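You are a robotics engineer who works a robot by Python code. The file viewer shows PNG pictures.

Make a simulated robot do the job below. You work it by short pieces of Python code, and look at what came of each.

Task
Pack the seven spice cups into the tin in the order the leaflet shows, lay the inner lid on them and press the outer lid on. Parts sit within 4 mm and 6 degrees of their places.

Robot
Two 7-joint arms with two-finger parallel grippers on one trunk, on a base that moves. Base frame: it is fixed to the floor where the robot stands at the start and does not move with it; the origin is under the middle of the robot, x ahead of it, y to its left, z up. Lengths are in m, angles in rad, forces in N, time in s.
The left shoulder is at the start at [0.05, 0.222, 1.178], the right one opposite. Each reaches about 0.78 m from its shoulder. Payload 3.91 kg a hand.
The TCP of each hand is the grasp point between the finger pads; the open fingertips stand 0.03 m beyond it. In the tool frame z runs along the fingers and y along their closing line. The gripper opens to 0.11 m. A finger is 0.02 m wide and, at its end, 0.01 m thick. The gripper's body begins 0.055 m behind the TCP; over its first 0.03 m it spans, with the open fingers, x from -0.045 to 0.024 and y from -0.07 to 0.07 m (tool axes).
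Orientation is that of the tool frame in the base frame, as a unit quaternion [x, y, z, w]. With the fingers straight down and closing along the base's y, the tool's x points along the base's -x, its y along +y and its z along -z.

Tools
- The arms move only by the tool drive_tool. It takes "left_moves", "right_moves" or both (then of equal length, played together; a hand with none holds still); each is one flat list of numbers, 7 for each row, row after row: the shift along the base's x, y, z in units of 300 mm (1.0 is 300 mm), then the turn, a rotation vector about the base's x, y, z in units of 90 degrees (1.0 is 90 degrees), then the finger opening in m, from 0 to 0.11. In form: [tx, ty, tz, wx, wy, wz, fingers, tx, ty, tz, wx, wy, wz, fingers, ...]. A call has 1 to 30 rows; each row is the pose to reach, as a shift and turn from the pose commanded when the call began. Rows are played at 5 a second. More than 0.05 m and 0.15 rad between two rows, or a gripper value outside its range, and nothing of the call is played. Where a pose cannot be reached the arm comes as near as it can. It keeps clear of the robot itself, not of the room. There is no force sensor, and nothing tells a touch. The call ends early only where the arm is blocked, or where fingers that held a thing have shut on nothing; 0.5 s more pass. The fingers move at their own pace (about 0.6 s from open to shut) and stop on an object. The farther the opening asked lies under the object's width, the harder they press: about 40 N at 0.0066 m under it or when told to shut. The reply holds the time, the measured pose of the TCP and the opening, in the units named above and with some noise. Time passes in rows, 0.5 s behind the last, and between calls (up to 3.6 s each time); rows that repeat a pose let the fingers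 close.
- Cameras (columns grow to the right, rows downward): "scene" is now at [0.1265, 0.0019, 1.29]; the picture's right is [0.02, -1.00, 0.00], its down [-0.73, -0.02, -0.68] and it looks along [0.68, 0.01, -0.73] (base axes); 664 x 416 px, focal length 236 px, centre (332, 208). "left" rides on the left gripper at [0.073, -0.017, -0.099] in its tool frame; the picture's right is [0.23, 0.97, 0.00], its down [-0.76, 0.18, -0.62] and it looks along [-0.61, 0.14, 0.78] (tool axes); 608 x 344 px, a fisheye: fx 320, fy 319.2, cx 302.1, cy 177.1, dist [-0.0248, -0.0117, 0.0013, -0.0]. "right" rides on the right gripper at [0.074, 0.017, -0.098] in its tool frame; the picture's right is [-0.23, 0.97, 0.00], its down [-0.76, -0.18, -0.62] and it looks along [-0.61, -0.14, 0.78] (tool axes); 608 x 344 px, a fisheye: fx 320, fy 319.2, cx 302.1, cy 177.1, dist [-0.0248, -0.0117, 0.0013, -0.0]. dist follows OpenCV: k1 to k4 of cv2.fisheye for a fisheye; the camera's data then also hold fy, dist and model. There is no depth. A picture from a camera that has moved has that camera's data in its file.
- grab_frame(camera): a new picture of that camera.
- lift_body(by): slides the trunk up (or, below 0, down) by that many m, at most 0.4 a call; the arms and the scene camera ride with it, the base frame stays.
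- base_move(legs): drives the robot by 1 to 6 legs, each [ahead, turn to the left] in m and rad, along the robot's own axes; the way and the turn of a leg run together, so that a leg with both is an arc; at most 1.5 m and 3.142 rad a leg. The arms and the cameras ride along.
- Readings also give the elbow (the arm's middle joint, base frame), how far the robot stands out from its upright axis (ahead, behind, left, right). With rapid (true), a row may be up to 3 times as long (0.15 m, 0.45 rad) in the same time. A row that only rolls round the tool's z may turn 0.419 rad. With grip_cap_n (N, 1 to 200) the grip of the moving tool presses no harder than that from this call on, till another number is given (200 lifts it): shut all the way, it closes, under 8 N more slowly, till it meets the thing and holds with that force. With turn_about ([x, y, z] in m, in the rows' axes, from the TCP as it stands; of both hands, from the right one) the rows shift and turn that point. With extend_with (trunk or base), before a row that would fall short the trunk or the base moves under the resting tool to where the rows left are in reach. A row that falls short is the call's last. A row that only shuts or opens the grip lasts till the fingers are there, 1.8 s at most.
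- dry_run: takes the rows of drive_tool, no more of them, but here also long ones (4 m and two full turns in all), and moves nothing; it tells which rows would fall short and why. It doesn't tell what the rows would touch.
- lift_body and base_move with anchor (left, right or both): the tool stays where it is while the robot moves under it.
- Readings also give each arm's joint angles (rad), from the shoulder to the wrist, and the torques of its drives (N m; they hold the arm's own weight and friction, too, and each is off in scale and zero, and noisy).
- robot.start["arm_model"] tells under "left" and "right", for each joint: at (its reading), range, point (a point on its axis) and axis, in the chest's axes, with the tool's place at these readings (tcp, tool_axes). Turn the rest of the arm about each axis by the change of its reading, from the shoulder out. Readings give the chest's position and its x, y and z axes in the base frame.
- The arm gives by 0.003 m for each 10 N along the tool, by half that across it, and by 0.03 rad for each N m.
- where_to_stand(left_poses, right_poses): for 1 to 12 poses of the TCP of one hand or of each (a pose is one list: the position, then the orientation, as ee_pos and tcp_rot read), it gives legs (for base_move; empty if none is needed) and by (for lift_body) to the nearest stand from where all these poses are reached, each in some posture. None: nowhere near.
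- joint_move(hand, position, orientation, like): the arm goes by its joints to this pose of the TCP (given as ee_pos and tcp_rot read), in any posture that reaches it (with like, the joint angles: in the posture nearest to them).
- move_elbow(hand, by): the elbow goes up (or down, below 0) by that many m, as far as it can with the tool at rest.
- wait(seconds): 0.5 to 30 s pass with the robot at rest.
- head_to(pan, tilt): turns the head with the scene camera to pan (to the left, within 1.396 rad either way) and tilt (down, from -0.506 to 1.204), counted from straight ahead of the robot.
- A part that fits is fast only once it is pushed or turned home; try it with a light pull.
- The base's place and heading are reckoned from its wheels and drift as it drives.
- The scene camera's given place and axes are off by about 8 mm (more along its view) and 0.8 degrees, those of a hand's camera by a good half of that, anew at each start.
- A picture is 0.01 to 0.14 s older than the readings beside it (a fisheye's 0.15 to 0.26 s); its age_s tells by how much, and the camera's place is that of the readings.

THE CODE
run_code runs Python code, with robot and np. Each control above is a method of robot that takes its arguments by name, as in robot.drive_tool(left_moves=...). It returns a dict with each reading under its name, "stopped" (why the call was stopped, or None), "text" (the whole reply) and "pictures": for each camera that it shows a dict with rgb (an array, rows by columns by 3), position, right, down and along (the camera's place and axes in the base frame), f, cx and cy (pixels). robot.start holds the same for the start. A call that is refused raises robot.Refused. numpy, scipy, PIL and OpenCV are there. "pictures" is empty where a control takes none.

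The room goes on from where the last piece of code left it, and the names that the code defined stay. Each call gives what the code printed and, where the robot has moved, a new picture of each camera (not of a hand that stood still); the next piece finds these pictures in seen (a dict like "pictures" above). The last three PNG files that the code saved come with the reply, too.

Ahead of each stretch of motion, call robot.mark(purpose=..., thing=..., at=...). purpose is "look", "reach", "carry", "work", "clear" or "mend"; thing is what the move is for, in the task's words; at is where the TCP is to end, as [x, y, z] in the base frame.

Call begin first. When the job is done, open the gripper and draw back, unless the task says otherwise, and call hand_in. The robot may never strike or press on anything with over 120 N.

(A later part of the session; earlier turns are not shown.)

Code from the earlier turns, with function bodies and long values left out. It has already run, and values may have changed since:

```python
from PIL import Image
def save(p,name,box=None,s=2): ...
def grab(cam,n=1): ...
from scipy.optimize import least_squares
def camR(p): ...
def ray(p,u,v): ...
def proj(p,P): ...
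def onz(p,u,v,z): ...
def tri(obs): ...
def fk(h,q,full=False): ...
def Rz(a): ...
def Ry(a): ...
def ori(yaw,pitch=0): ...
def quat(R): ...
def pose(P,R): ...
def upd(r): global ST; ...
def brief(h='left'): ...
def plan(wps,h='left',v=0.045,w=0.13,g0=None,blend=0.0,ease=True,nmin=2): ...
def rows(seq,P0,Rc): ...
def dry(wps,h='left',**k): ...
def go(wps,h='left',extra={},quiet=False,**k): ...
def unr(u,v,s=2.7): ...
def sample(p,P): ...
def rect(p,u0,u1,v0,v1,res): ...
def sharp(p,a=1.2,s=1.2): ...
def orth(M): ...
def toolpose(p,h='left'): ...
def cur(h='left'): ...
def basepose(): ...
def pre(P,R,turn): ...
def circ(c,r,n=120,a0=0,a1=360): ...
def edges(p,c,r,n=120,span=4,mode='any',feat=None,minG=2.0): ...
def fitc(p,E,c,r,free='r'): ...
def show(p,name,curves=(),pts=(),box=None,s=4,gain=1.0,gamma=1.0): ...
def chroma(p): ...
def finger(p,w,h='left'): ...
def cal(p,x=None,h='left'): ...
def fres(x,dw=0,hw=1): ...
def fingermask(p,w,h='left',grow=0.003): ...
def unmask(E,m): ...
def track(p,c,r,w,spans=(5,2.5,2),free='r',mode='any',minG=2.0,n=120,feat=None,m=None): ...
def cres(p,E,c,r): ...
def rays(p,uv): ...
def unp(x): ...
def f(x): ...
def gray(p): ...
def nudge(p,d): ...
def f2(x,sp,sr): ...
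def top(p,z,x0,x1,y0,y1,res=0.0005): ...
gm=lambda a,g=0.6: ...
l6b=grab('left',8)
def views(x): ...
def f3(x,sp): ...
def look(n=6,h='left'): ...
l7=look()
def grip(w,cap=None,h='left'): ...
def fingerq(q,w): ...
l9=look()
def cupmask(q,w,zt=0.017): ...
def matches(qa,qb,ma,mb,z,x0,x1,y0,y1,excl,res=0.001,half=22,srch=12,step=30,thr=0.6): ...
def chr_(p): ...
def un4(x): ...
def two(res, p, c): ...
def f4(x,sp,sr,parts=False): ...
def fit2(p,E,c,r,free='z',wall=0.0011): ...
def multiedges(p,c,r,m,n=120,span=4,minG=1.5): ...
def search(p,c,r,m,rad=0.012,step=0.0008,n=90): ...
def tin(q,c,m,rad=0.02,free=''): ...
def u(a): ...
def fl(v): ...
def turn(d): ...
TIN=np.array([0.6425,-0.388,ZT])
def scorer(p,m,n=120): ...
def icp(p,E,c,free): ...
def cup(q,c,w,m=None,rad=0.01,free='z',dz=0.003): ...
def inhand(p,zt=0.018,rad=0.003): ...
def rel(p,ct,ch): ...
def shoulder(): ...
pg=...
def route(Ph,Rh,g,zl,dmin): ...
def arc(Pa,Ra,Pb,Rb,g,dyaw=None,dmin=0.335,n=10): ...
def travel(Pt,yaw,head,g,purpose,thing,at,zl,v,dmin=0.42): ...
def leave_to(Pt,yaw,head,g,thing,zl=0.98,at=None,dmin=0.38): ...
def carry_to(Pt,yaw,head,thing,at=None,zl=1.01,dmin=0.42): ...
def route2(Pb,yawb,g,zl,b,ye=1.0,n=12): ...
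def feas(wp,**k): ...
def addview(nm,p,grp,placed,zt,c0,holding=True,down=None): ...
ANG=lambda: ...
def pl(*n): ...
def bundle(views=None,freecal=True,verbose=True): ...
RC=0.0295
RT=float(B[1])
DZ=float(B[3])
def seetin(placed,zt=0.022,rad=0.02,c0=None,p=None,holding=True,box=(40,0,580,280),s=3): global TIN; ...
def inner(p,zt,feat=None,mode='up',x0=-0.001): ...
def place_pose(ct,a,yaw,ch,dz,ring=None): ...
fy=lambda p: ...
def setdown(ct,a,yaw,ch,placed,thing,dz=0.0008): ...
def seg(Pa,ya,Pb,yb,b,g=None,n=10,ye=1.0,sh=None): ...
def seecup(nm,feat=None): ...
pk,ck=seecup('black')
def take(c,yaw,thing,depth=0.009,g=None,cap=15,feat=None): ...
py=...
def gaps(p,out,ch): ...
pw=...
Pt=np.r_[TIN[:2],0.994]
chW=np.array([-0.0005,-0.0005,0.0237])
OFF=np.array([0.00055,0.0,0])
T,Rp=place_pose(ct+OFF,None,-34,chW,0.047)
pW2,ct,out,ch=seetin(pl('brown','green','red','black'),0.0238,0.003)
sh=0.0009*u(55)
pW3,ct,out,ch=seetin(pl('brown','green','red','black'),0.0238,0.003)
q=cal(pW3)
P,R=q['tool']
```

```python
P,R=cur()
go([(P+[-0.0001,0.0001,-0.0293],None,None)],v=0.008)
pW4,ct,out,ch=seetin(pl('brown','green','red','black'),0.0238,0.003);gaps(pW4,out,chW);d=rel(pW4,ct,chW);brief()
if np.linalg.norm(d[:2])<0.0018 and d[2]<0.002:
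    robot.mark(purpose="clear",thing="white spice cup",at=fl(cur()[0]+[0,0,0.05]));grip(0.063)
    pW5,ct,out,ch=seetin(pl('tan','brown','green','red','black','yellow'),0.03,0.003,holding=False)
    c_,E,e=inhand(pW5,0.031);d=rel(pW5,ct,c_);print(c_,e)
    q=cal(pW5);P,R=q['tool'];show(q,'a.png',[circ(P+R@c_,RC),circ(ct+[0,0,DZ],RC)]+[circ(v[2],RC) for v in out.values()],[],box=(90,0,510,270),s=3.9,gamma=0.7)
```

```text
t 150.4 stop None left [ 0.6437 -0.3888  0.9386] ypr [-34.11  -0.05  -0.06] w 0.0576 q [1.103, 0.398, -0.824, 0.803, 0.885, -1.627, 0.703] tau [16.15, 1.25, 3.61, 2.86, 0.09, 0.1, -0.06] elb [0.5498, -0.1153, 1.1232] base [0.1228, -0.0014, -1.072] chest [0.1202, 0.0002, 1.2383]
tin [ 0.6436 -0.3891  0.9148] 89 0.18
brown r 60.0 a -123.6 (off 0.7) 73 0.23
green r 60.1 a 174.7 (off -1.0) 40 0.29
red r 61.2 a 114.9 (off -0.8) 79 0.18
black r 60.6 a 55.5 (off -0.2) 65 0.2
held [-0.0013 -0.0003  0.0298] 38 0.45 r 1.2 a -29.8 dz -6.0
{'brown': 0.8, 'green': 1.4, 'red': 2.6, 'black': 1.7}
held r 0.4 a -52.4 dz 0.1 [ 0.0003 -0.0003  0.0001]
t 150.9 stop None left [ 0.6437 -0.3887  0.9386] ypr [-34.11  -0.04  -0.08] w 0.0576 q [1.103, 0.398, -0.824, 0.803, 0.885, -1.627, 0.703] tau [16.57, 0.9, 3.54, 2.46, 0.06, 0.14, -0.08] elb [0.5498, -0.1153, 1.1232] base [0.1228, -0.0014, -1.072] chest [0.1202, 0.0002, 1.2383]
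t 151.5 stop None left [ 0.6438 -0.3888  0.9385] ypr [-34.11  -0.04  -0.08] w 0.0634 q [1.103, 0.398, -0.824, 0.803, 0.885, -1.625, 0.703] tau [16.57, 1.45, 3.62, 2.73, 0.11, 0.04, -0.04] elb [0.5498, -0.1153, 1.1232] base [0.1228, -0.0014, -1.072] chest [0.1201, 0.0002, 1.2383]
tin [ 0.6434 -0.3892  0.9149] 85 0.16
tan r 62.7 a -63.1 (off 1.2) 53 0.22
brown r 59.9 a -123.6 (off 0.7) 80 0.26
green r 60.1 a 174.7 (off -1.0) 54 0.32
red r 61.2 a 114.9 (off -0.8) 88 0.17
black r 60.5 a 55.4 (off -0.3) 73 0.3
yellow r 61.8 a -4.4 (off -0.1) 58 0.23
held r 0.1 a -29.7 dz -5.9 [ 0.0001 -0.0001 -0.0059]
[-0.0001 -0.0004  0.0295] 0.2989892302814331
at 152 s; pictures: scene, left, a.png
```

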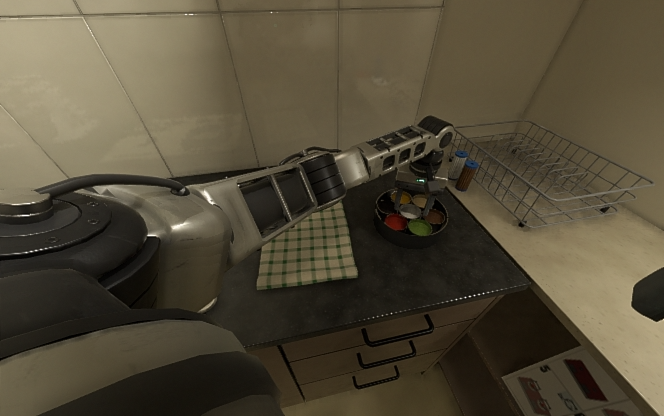

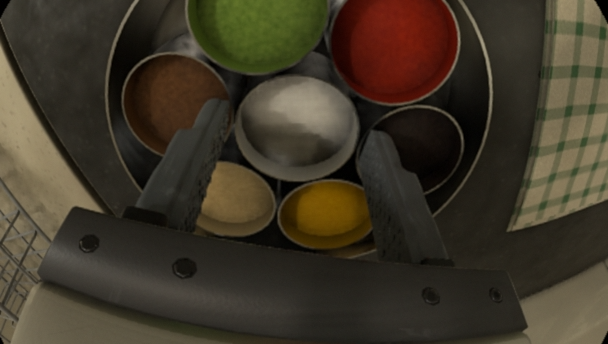

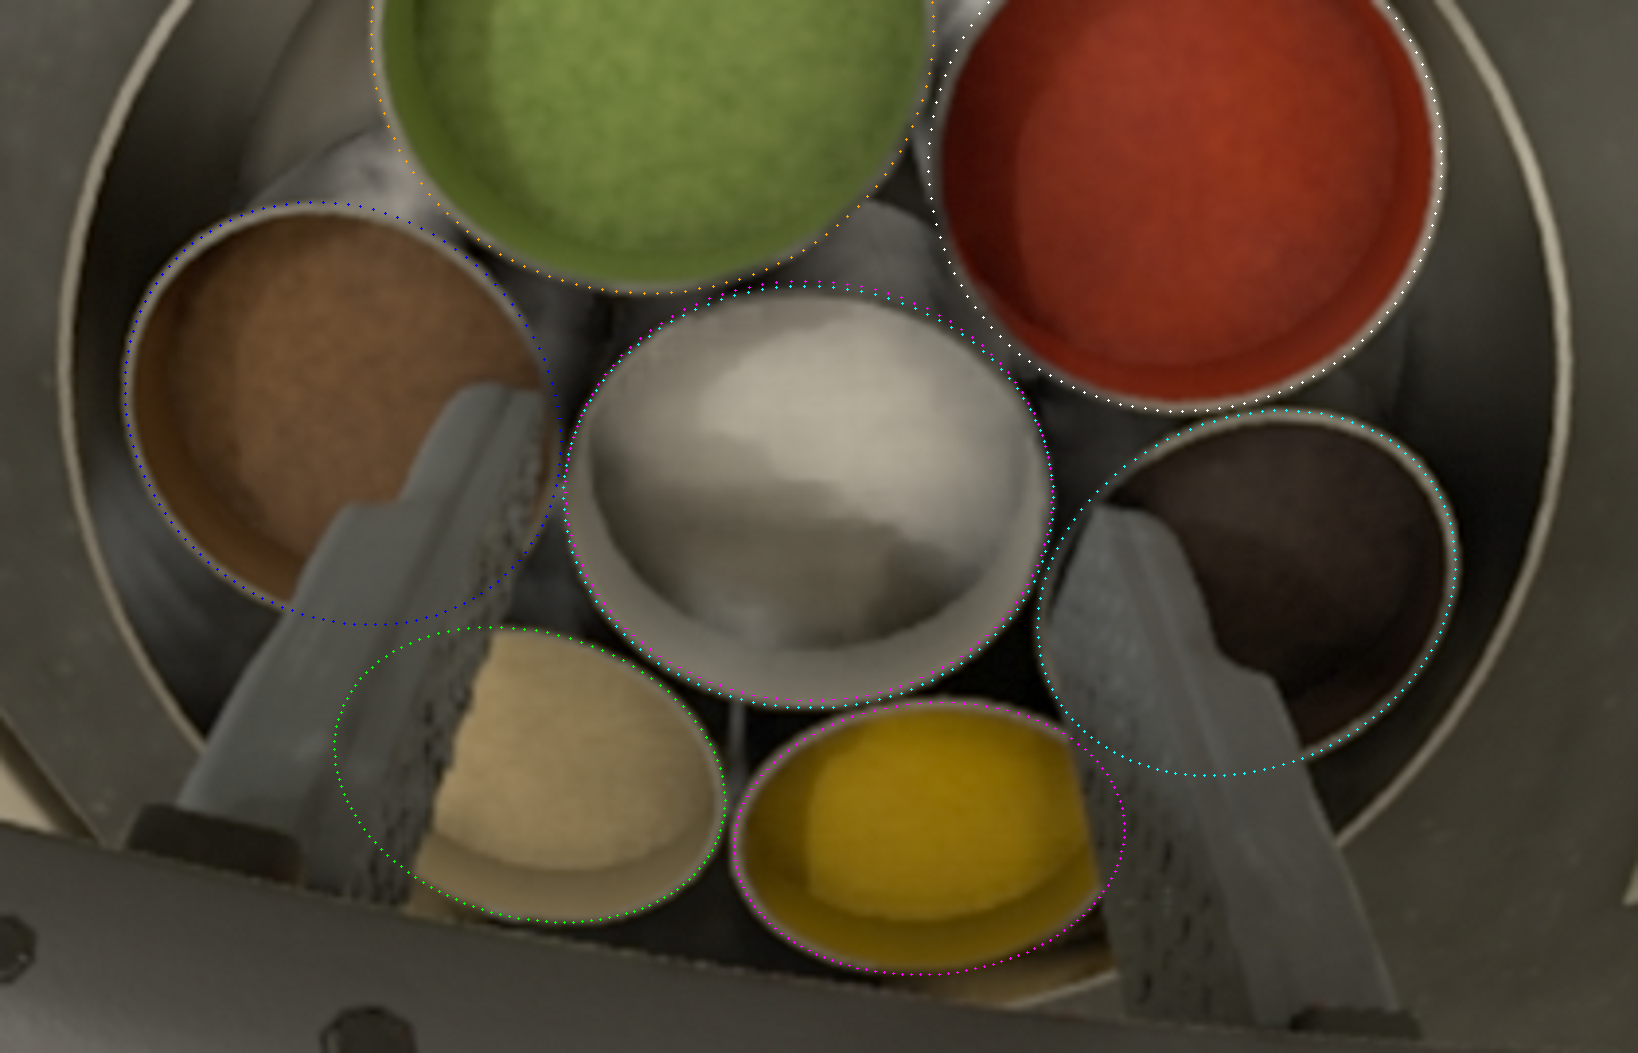

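```python
ims=[]
for p,bx in((l6b,(25,105,105,170)),(l7,(45,110,125,175)),(py,(215,180,295,245)),(pg,(20,70,100,135)),(pw,(528,165,608,230)),(l9,(528,120,608,185))):
    ims.append(np.array(Image.fromarray(np.clip(gm(np.asarray(p['rgb']),0.6),0,255).astype(np.uint8)).crop(bx).resize((560,455),Image.BICUBIC)))
save(np.vstack([np.hstack(ims[:3]),np.hstack(ims[3:])]),'a.png',s=1)
show(pk,'b.png',box=(400,70,600,270),s=6,gamma=0.9)
show(py,'c.png',box=(0,35,160,230),s=6,gamma=0.9)
```

```text
at 152 s; pictures: a.png, b.png, c.png
```

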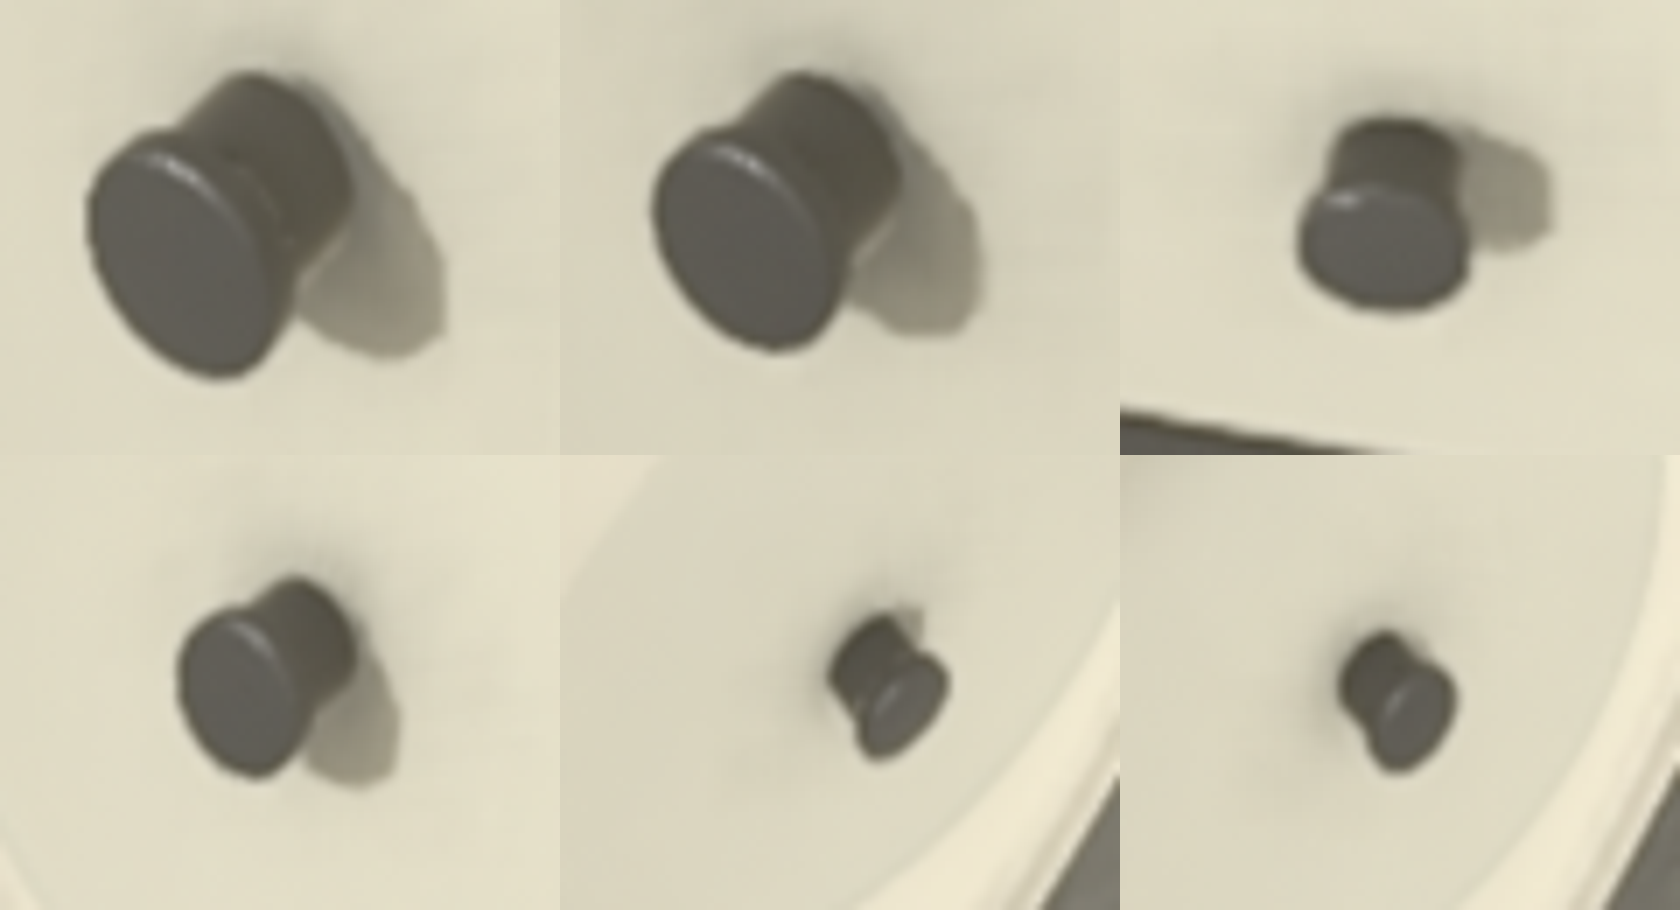

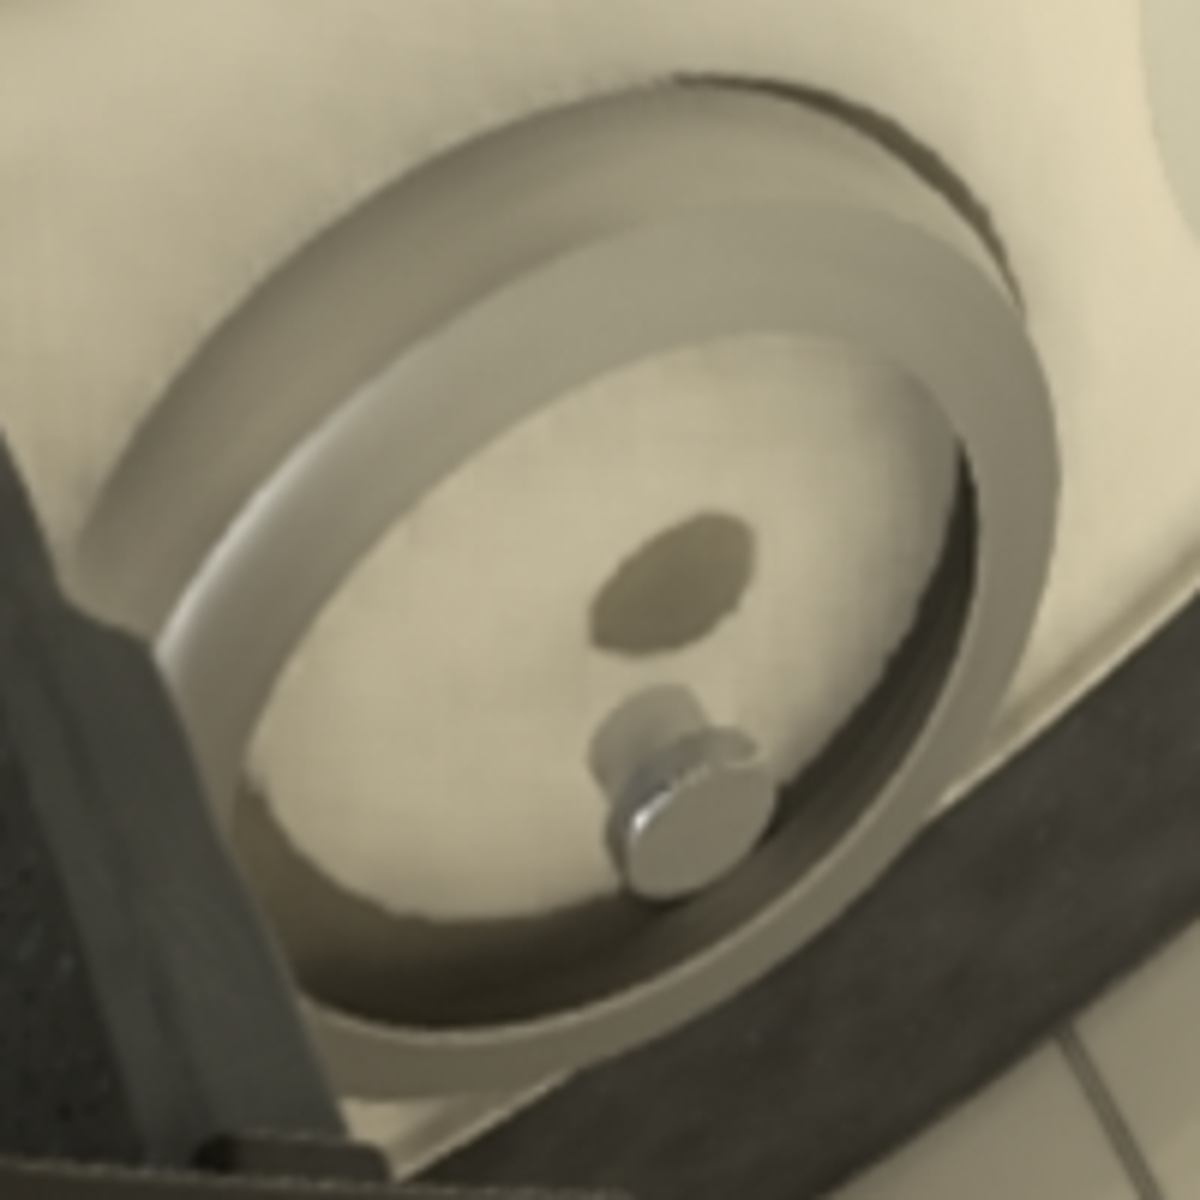

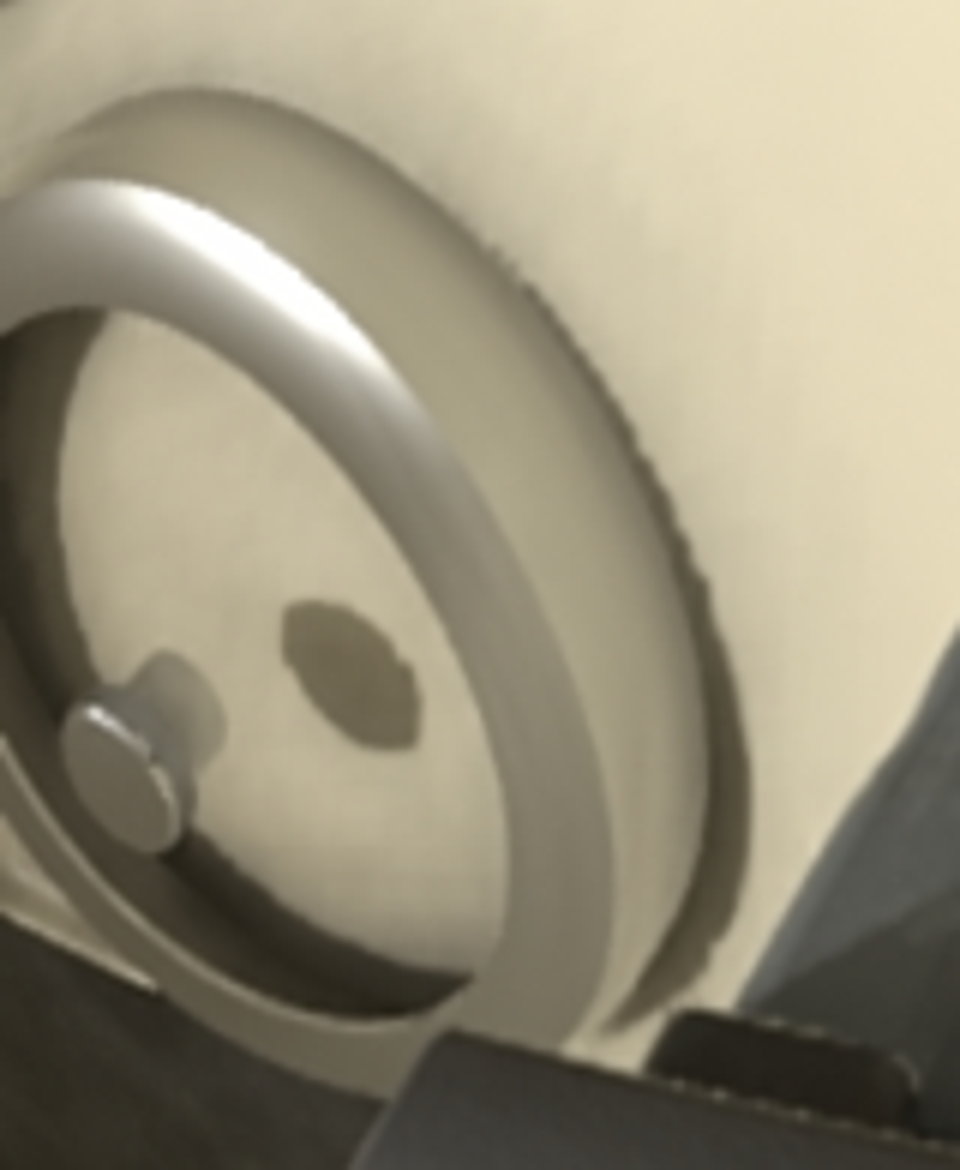

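```python
k_=tri([(cal(l6b),25+180/7,105+262/7),(cal(l7),45+(745-560)/7,110+248/7),(cal(l9),528+(1417-1120)/7,120+(725-455)/7)]);print('inner knob top A',k_)
k2=tri([(cal(py),215+(1384-1120)/7,180+252/7),(cal(pg),20+240/7,70+(695-455)/7),(cal(pw),528+(906-560)/7,165+(711-455)/7)]);print('B',k2)
q=cal(l6b)
print('cap',fitc(q,np.array([(85,220),(105,300),(160,360),(220,381),(110,160),(262,360)])/7+(25,105),k_[0]-[0,0,.001],.01)[:2])
print('stem',[fitc(q,np.array([(225,80),(255,70),(295,88),(330,130),(353,185)])/7+(25,105),np.r_[k_[0][:2],z],.008)[:2] for z in(.868,.871,.874)])
for p,w in((py,.072),(pg,.0705),(l7,.067),(l9,.058),(pw,.072)):
    c_,r_,E=track(cal(p),np.r_[k2[0][:2],.871],.0915,w,spans=(6,3,2),mode='up',minG=1.0);print('lid',c_,r_,len(E))
qk,qy=cal(pk),cal(py)
ko=tri([(qk,400+703/6,70+828/6),(qy,120/6,35+782/6)]);print('outer knob top',ko)
Ek=dict(win=[(300,650),(420,485),(600,372),(780,332),(920,385),(978,540),(930,730),(760,915),(600,1000),(440,1030),(330,1008)],
        sh=[(165,645),(270,480),(430,335),(600,237),(800,198),(980,275),(1058,470),(1010,700),(860,885),(600,1065),(400,1100)],
        bot=[(100,490),(200,345),(350,210),(520,120),(690,82),(860,130),(970,225)],cap=[(775,800),(745,860),(670,900),(630,870),(640,815),(700,768),(755,762)])
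Ey=dict(win=[(10,330),(95,305),(220,355),(370,495),(470,690),(508,860),(470,985),(360,1020),(220,960),(80,830)],
        sh=[(10,203),(100,178),(250,232),(400,385),(540,610),(612,860),(575,1030),(300,1080),(160,995)],
        bot=[(100,110),(200,88),(350,140),(500,275),(620,450),(700,680),(700,870)],cap=[(62,745),(85,810),(150,855),(180,820),(150,750),(90,705)])
for k in Ek:
    A_=np.array(Ek[k])/6+(400,70);B_=np.array(Ey[k])/6+(0,35)
    s=least_squares(lambda x:np.r_[cres(qk,A_,x[:3],x[3]),cres(qy,B_,x[:3],x[3])],np.r_[ko[0]-[0,0,0 if k=='cap' else .025],.014 if k=='cap' else .09],x_scale=1e-3);print(k,s.x,round(np.std(s.fun),2))
```

```text
inner knob top A (array([0.797 , 0.4778, 0.8864]), [array([-0.6,  0.4]), array([ 0.5, -0.1]), array([-0.1, -0.1])])
B (array([0.7941, 0.481 , 0.8859]), [array([-0.1,  0.3]), array([ 1. , -0.8]), array([0.1, 0.7])])
cap (array([0.7992, 0.4779, 0.8854]), np.float64(0.011774783489482181))
stem [(array([0.7994, 0.478 , 0.868 ]), np.float64(0.009683891811632891)), (array([0.7958, 0.4783, 0.871 ]), np.float64(0.009477992434866207)), (array([0.7923, 0.4787, 0.874 ]), np.float64(0.009272093810614787))]
lid [0.7919 0.4803 0.871 ] 0.09183488048154012 40
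lid [0.7948 0.4814 0.871 ] 0.0920862423522369 84
lid [0.7967 0.4782 0.871 ] 0.09175834125881928 50
lid [0.796  0.4761 0.871 ] 0.09182065635426295 98
lid [0.791  0.4779 0.871 ] 0.09171678363414228 91
outer knob top (array([0.7827, 0.2421, 0.9183]), [array([-0.3, -0.8]), array([-0.3,  0.8])])
win [0.7826 0.2424 0.8951 0.0725] 1.83
sh [0.7828 0.2418 0.8955 0.0937] 1.26
bot [0.7837 0.2421 0.8704 0.0993] 0.8
cap [0.7837 0.2419 0.9181 0.015 ] 1.27
at 152 s; pictures: none, as the robot has not moved
```

```python
KI=np.array([0.7935,0.4800,0.886]);Ri=ori(42,20)
def knobpose(K,R,zc,along):   # TCP so that the point zc under the knob's top lies `along` beyond the TCP
    return K-[0,0,zc]-along*R[:,2]
Tg=knobpose(KI,Ri,0.0025,0.0222);print(Tg,'lowest corner',(Tg+Ri@[0.01,0,0.03])[2])
P0,Rc=cur();Pa=np.r_[P0[:2],0.98];Ph=Tg+[0,0,0.06]
wp=[(np.r_[P0[:2],0.96],None,None),(Pa,None,None),(Pa+0.8*(Ph-Pa)*[1,1,0],ori(27,16),0.042),(Ph,Ri,0.042)]
Rt=ori(-20,20);Tt=knobpose(np.r_[TIN[:2],0.95],Rt,0.0025,0.0222)
a_=feas(wp+[(Tg,None,None)],blend=0.45);b_=feas(wp+[(Tg,None,None),(Tg+[0,0,.08],None,None),(Tt,Rt,None),([0.52,-0.43,0.99],None,None)],v=0.085,w=0.3);print(a_,b_)
if a_=='ok':
    robot.mark(purpose="reach",thing="inner lid",at=fl(Tg))
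    go(wp,blend=0.45)
    pi1=look(8);q=cal(pi1)
    c_,r_,E=track(q,np.r_[KI[:2],.8705],.0919,pi1['w'],spans=(8,3,2),mode='up',minG=1.0,free='z',n=240);print('lid',c_,len(E),np.std(cres(q,E,c_,r_)))
    show(q,'a.png',[circ(c_,r_,240),circ(c_+[0,0,.0155],.0117,40),circ(c_,.0095,40)],[E],s=2.7)
```

```text
[0.7879 0.4749 0.9044] lowest corner 0.8727501961246132
ok ok
t 157.0 stop None left [0.7861 0.4748 0.9642] ypr [ 42.25 -20.03  -0.05] w 0.0437 q [1.258, 2.089, -2.224, 0.829, 2.262, -0.738, 0.361] tau [-3.89, 5.52, 3.24, -4.99, -0.08, 0.42, 0.0] elb [0.5104, 0.3036, 1.2664] base [0.1228, -0.0014, -1.072] chest [0.1198, -0.0003, 1.2372]
lid [0.7938 0.4797 0.8692] 93 0.20779729321173868
at 157 s; pictures: scene, left, a.png
```

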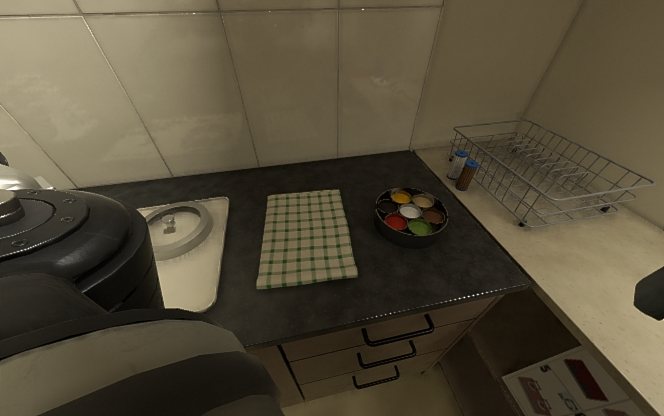

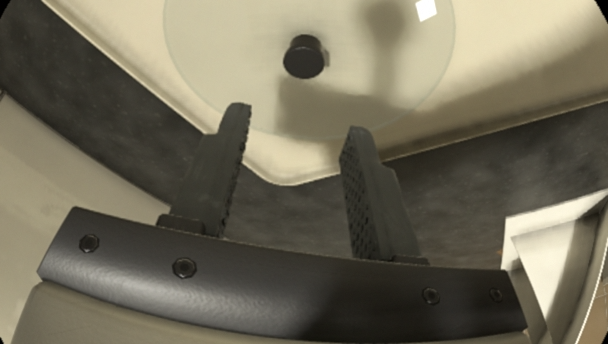

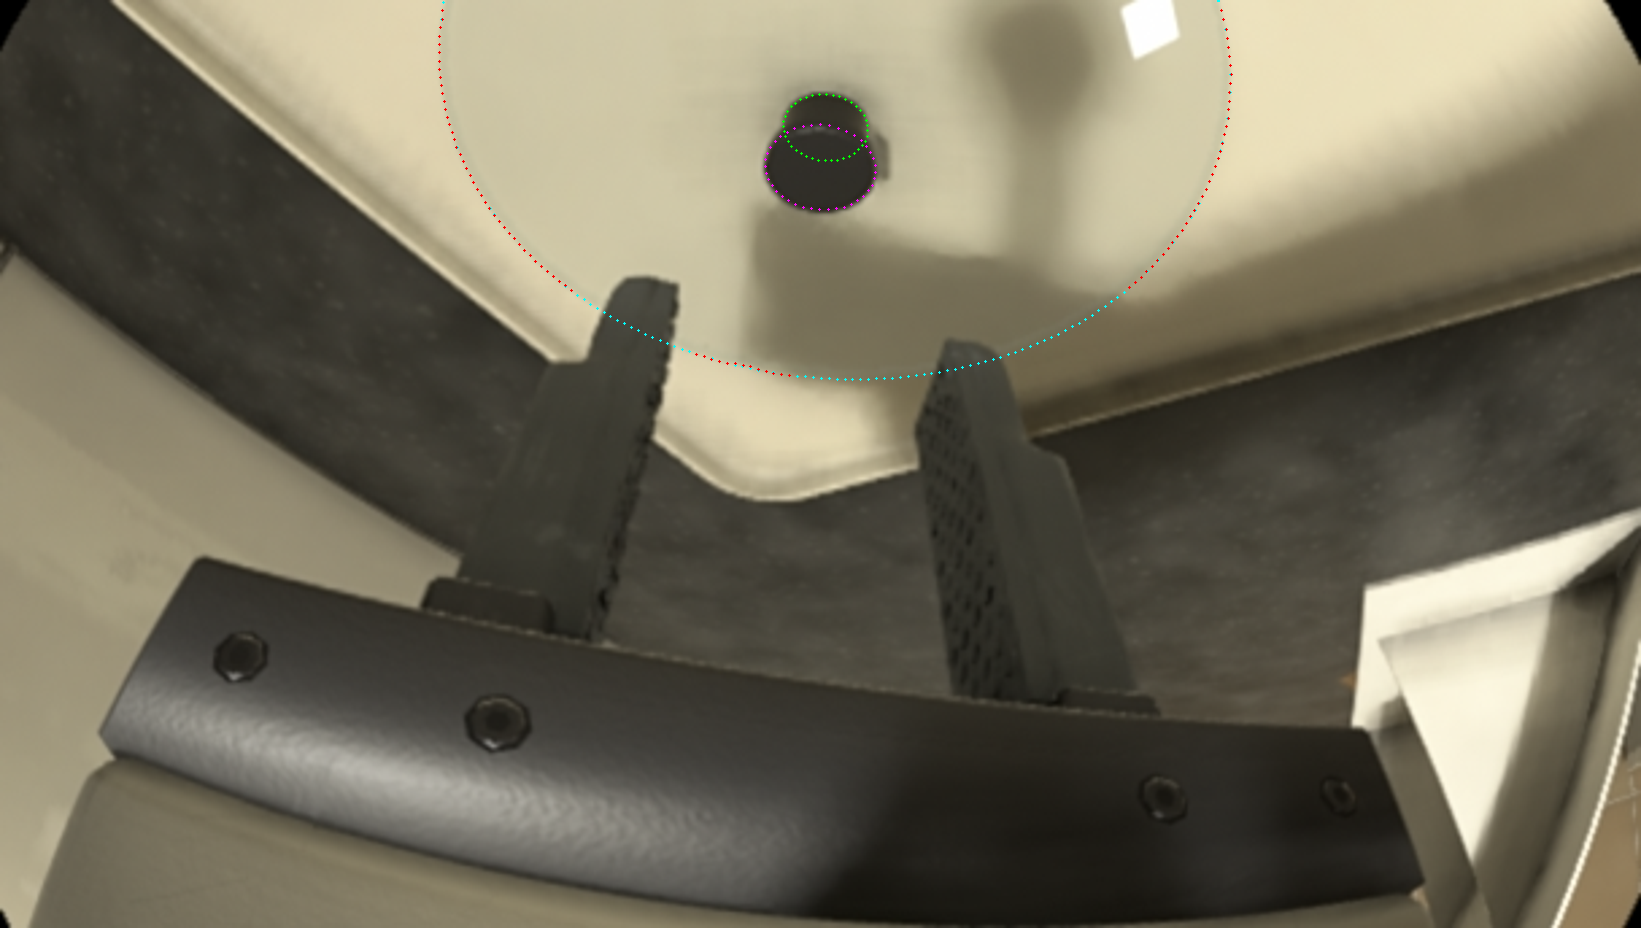

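```python
KI=np.r_[c_[:2],0.8697+0.016];Tg=knobpose(KI,Ri,0.0025,0.0222)-Ri@[0,-0.0005,0]
robot.mark(purpose="reach",thing="inner lid",at=fl(Tg))
go([(Tg+[0,0,.025],Ri,0.036),(Tg,None,None)],v=0.018,blend=0.4)
pi2=look(8);q=cal(pi2);P,R=q['tool'];E1=E
c2,r_,E=track(q,c_,.0919,pi2['w'],spans=(8,3,2),mode='up',minG=1.0,free='z',n=240);print('lid',c2,len(E),np.std(cres(q,E,c2,r_)))
for rr in(.091,.0915,.092,.0925): print(rr,fitc(cal(pi1),E1,c_,rr,'z')[0],fitc(q,E,c_,rr,'z')[0])
print('cap in tool',R.T@(c2+[0,0,.0135]-P),'corner above lid',(P+R@[0.01,0,0.03])[2]-c2[2])
show(q,'a.png',[circ(c2,r_,240),circ(c2+[0,0,.016],.0117,40),circ(c2,.0095,40)],[E],s=2.7)
```

```text
t 158.8 stop None left [0.7881 0.4771 0.9036] ypr [ 41.76 -20.11  -0.05] w 0.0374 q [1.682, 2.063, -2.452, 0.658, 2.082, -0.744, 0.339] tau [-4.0, -1.62, 2.94, -3.89, 0.05, 0.43, -0.04] elb [0.5168, 0.2999, 1.2071] base [0.1228, -0.0014, -1.072] chest [0.1199, -0.0001, 1.2374]
lid [0.7945 0.4813 0.8687] 98 0.2565315264886945
0.091 [0.793  0.4789 0.8708] [0.7938 0.4805 0.8697]
0.0915 [0.7934 0.4793 0.8699] [0.7942 0.4809 0.8692]
0.092 [0.7938 0.4798 0.869 ] [0.7946 0.4814 0.8686]
0.0925 [0.7942 0.4803 0.8682] [0.795  0.4819 0.8681]
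cap in tool [ 0.0004 -0.0011  0.0229] corner above lid 0.003547707167936287
at 159 s; pictures: scene, left, a.png
```

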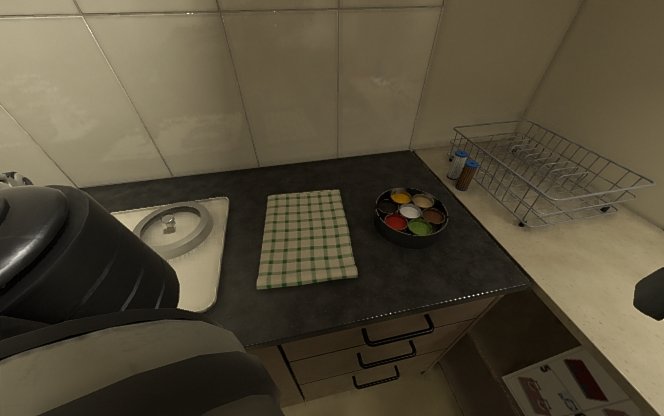

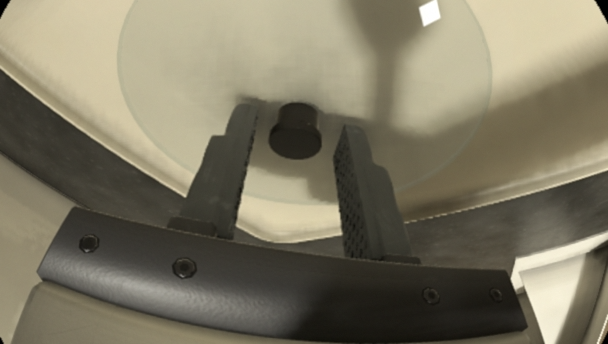

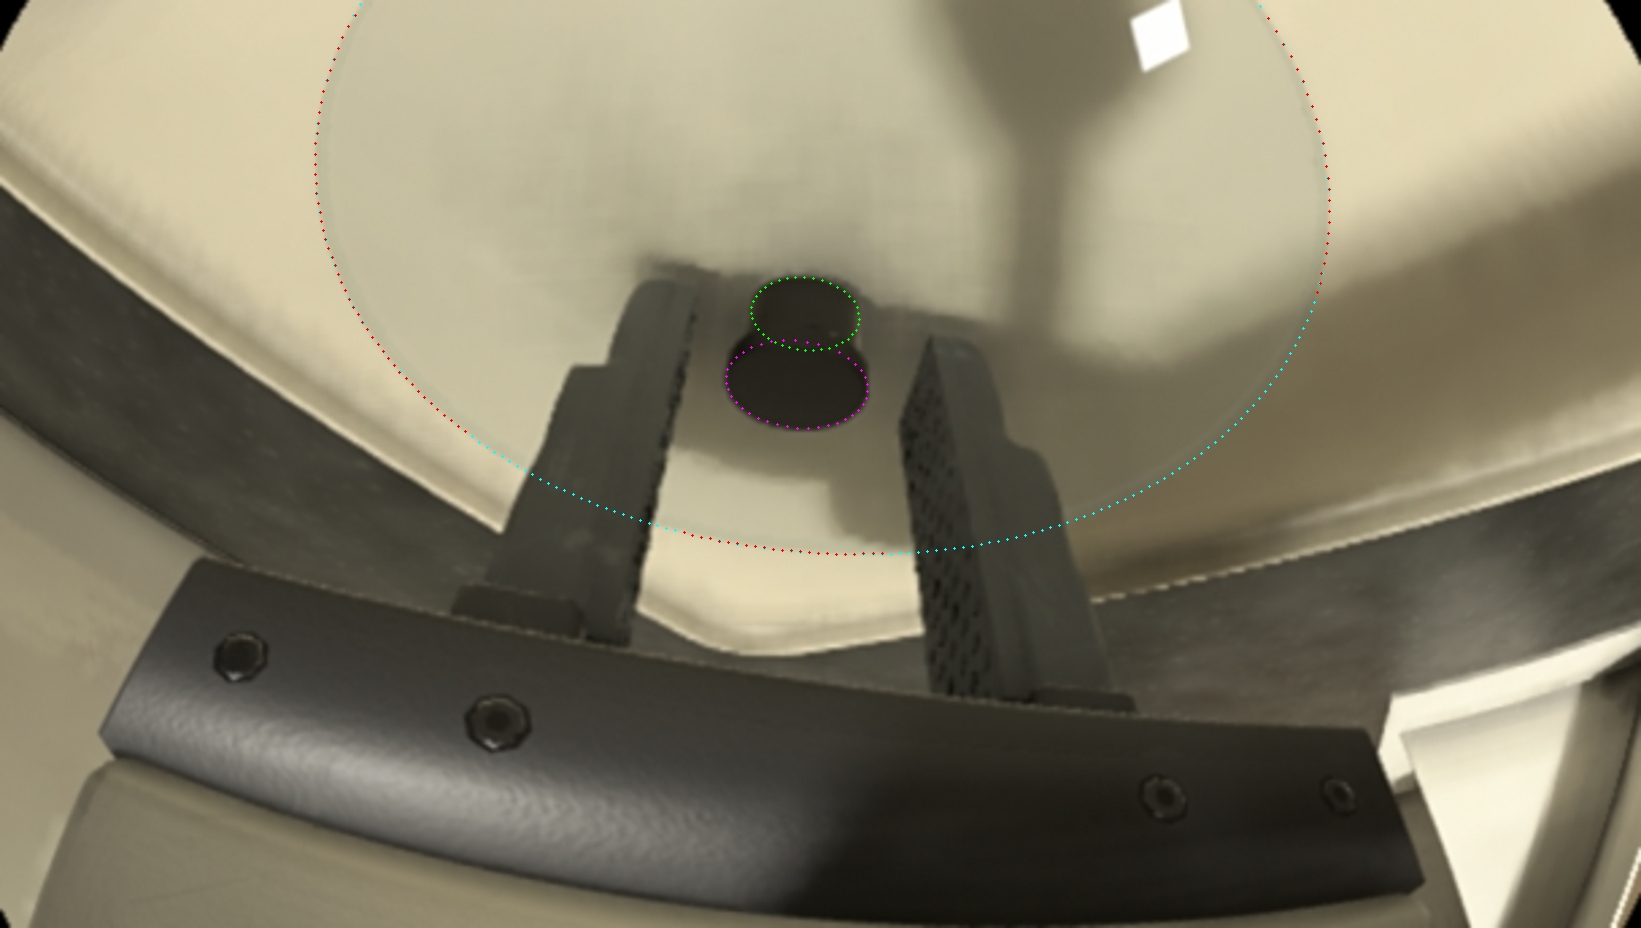

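```python
grip(0.0,18)
pi3=look(8);q=cal(pi3);P,R=q['tool'];RL=0.092
c3_,r_,E=track(q,c2,RL,pi3['w'],spans=(6,3,2),mode='up',minG=1.0,free='z',n=240);print('lid',c3_,len(E),np.std(cres(q,E,c3_,r_)))
LI=R.T@(c3_-P);Rgi=R.copy();print(LI,pi3['w'])
Rt=Rz(-72)@Rgi;Tt=np.r_[TIN[:2],0.94]-Rt@LI
wp=[(P+[0,0,0.03],None,None),(P+[0,0,0.085],None,None),(0.5*(P+Tt)*[1,1,0]+[0,0,P[2]+0.085],Rz(-36)@Rgi,None),(Tt,Rt,None)]
a_=feas(wp+[(Tt-[0,0,0.03],None,None)],blend=0.45,v=0.04);b_=feas(wp+[([0.52,-0.43,0.99],None,None)],v=0.05);print(a_,b_)
if 0.02<pi3['w']<0.025 and a_=='ok'==b_:
    robot.mark(purpose="carry",thing="inner lid",at=fl(Tt-[0,0,0.03]))
    go(wp,blend=0.45,v=0.04)
    pi4=look(8);q=cal(pi4);P,R=q['tool']
    lid=P+(circ(Rgi@LI,RL,240)@Rgi)@R.T;kn_=P+(np.r_[circ(Rgi@LI,.0095,40),circ(Rgi@LI+[0,0,.016],.0117,40)]@Rgi)@R.T
    show(q,'a.png',[lid,kn_,circ(TIN,RT,240)],s=2.7,gamma=0.65)
```

```text
t 160.7 stop None left [0.7882 0.477  0.9039] ypr [ 41.84 -20.12  -0.17] w 0.0228 q [1.681, 2.065, -2.45, 0.66, 2.084, -0.744, 0.339] tau [-3.14, -1.75, 2.72, -4.42, 0.03, 0.32, -0.03] elb [0.5168, 0.2999, 1.2071] base [0.1228, -0.0014, -1.072] chest [0.1199, -0.0001, 1.2374]
lid [0.7943 0.4818 0.8686] 93 0.22975165640812623
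[ 0.0049 -0.0004  0.0358] 0.0228
ok ok
t 166.9 stop None left [ 0.6376 -0.3876  0.9754] ypr [-30.06 -20.3   -0.27] w 0.0228 q [1.087, 0.611, -1.042, 1.314, 0.813, -1.524, 1.117] tau [15.48, 2.27, 6.19, 2.2, -0.23, 0.12, -0.02] elb [0.5859, -0.0649, 1.13] base [0.1228, -0.0013, -1.072] chest [0.1198, 0.0007, 1.2384]
at 167 s; pictures: scene, left, a.png
```

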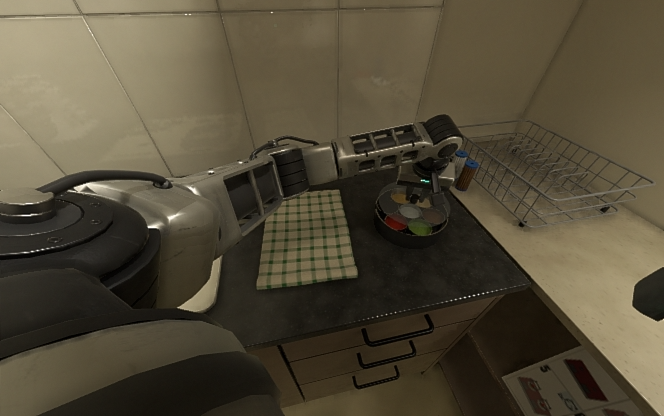

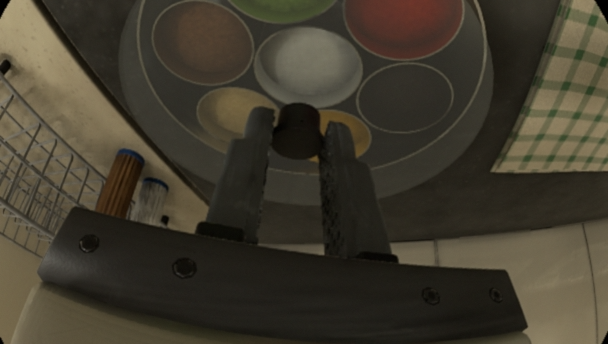

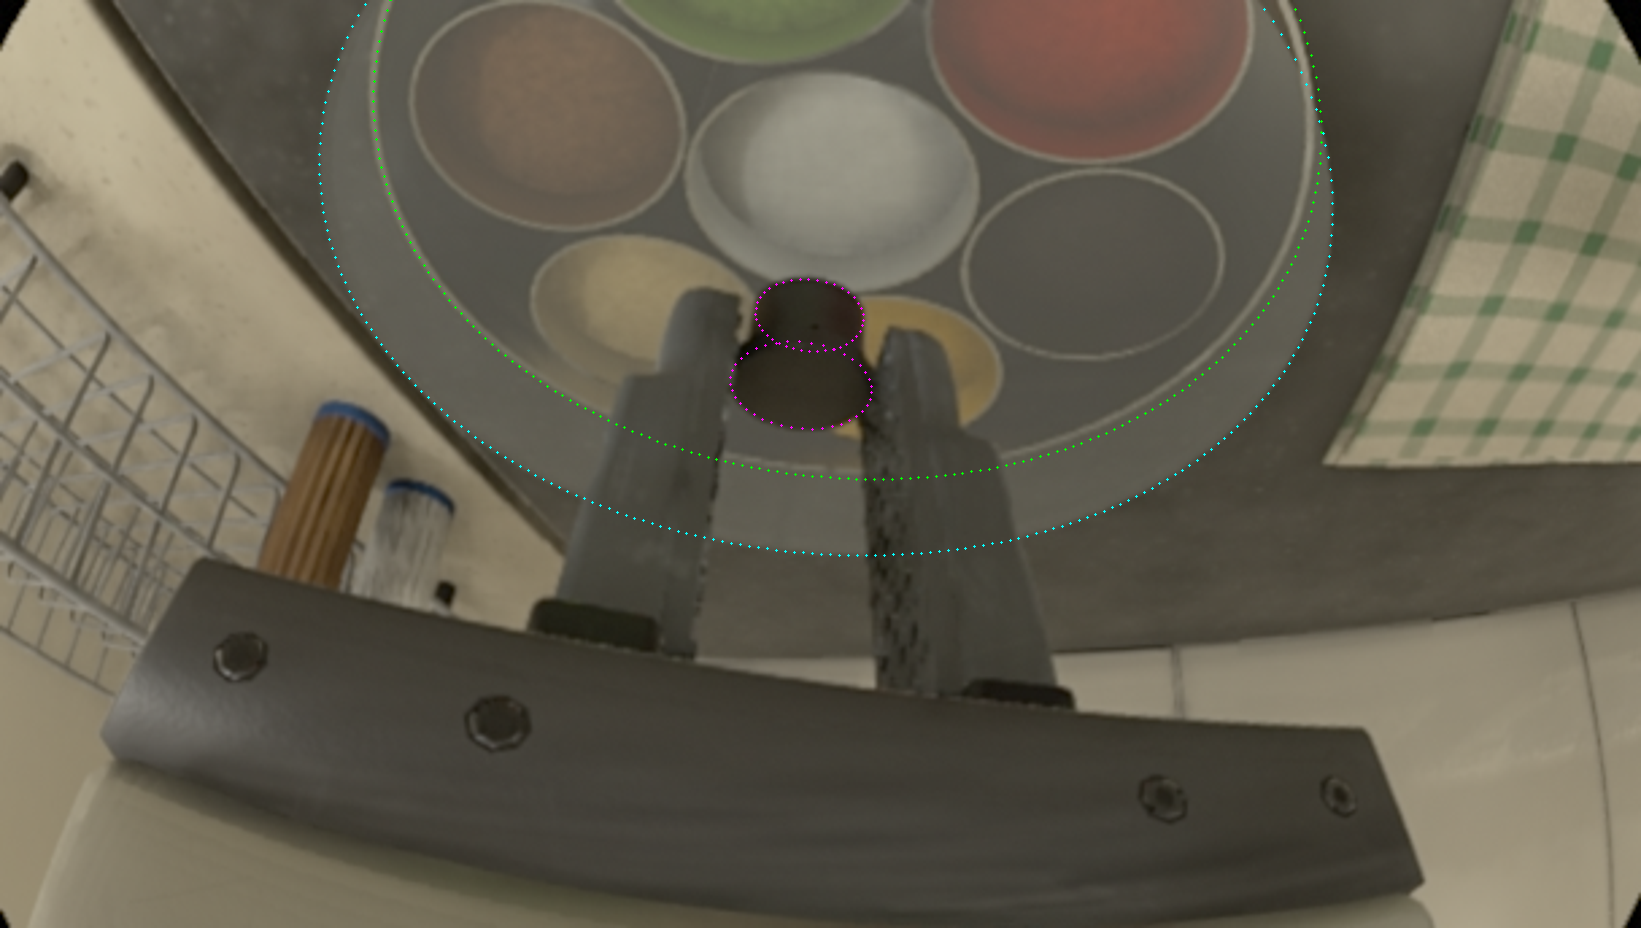

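```python
KNOWN=dict(brown=(.0599,-123.7),red=(.0613,115.0),black=(.0605,55.4),green=(.0602,174.6))
def thru(p,c0):
    q=cal(p);m=fingermask(q,p['w']);a_=np.asarray(p['rgb']);est=[];cs=[];Es=[]
    ct=search(q,c0,RT-0.001,m,0.005,0.0007,180)
    for k,(r_,a) in KNOWN.items():
        try:
            o=r_*u(a)+[0,0,DZ];c,_,E=track(q,c0+o,RC-0.0007,0,spans=(6,3,2),mode='ridge',m=m,free='',minG=1.0,feat=a_[...,2])
            if len(E)>30: est.append((o,E))
        except Exception: pass
    s=least_squares(lambda x:np.concatenate([cres(q,E,x+o,RC-.0007) for o,E in est]),c0,x_scale=1e-3,loss='cauchy',f_scale=.4);c1=s.x
    c2,_,Et=track(q,c1,RT-0.0009,0,spans=(2.5,2),mode='ridge',n=240,m=m,free='z',minG=1.0)
    print('tin by cups',c1,[len(E) for o,E in est],round(np.std(s.fun),2),'by rim',c2,len(Et),round(np.std(cres(q,Et,c2,RT-.0009)),2))
    return c1,c2,[E for o,E in est]+[Et]
c1,c2,Es=thru(pi4,TIN);ct=(c1+c2)/2;print(P+R@LI-ct)
if np.linalg.norm(c1-c2)<0.0015:
    Tt=ct+[0,0,0.007]-Rt@LI
    go([(Tt+[0,0,.008],Rt,None),(Tt,None,None)],v=0.008)
    pi5=look(8);q=cal(pi5);P,R=q['tool'];c1,c2,Es=thru(pi5,ct);print(P+R@LI-c1,P+R@LI-c2,'normal',R@Rgi.T@[0,0,1])
    lid=P+(circ(Rgi@LI,RL,240)@Rgi)@R.T
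    show(q,'a.png',[lid],Es,box=(80,0,540,240),s=3.6,gamma=0.65)
```

```text
tin by cups [ 0.6418 -0.3902  0.9143] [105, 70, 120, 33] 0.35 by rim [ 0.6418 -0.3903  0.9136] 117 0.27
[ 0.0018 -0.0022  0.026 ]
t 168.8 stop None left [ 0.6356 -0.384   0.9575] ypr [-30.13 -19.82   0.06] w 0.0228 q [1.056, 0.606, -1.047, 1.304, 0.801, -1.499, 1.121] tau [15.23, 2.52, 6.12, 1.94, -0.35, 0.35, 0.01] elb [0.5818, -0.0655, 1.1209] base [0.1228, -0.0014, -1.072] chest [0.1197, 0.0006, 1.2384]
tin by cups [ 0.6412 -0.389   0.9146] [112, 68, 85, 52] 0.35 by rim [ 0.641 -0.389  0.914] 123 0.34
[0.0004 0.0006 0.0061] [0.0006 0.0006 0.0067] normal [ 0.0033 -0.0066  1.    ]
at 169 s; pictures: scene, left, a.png
```

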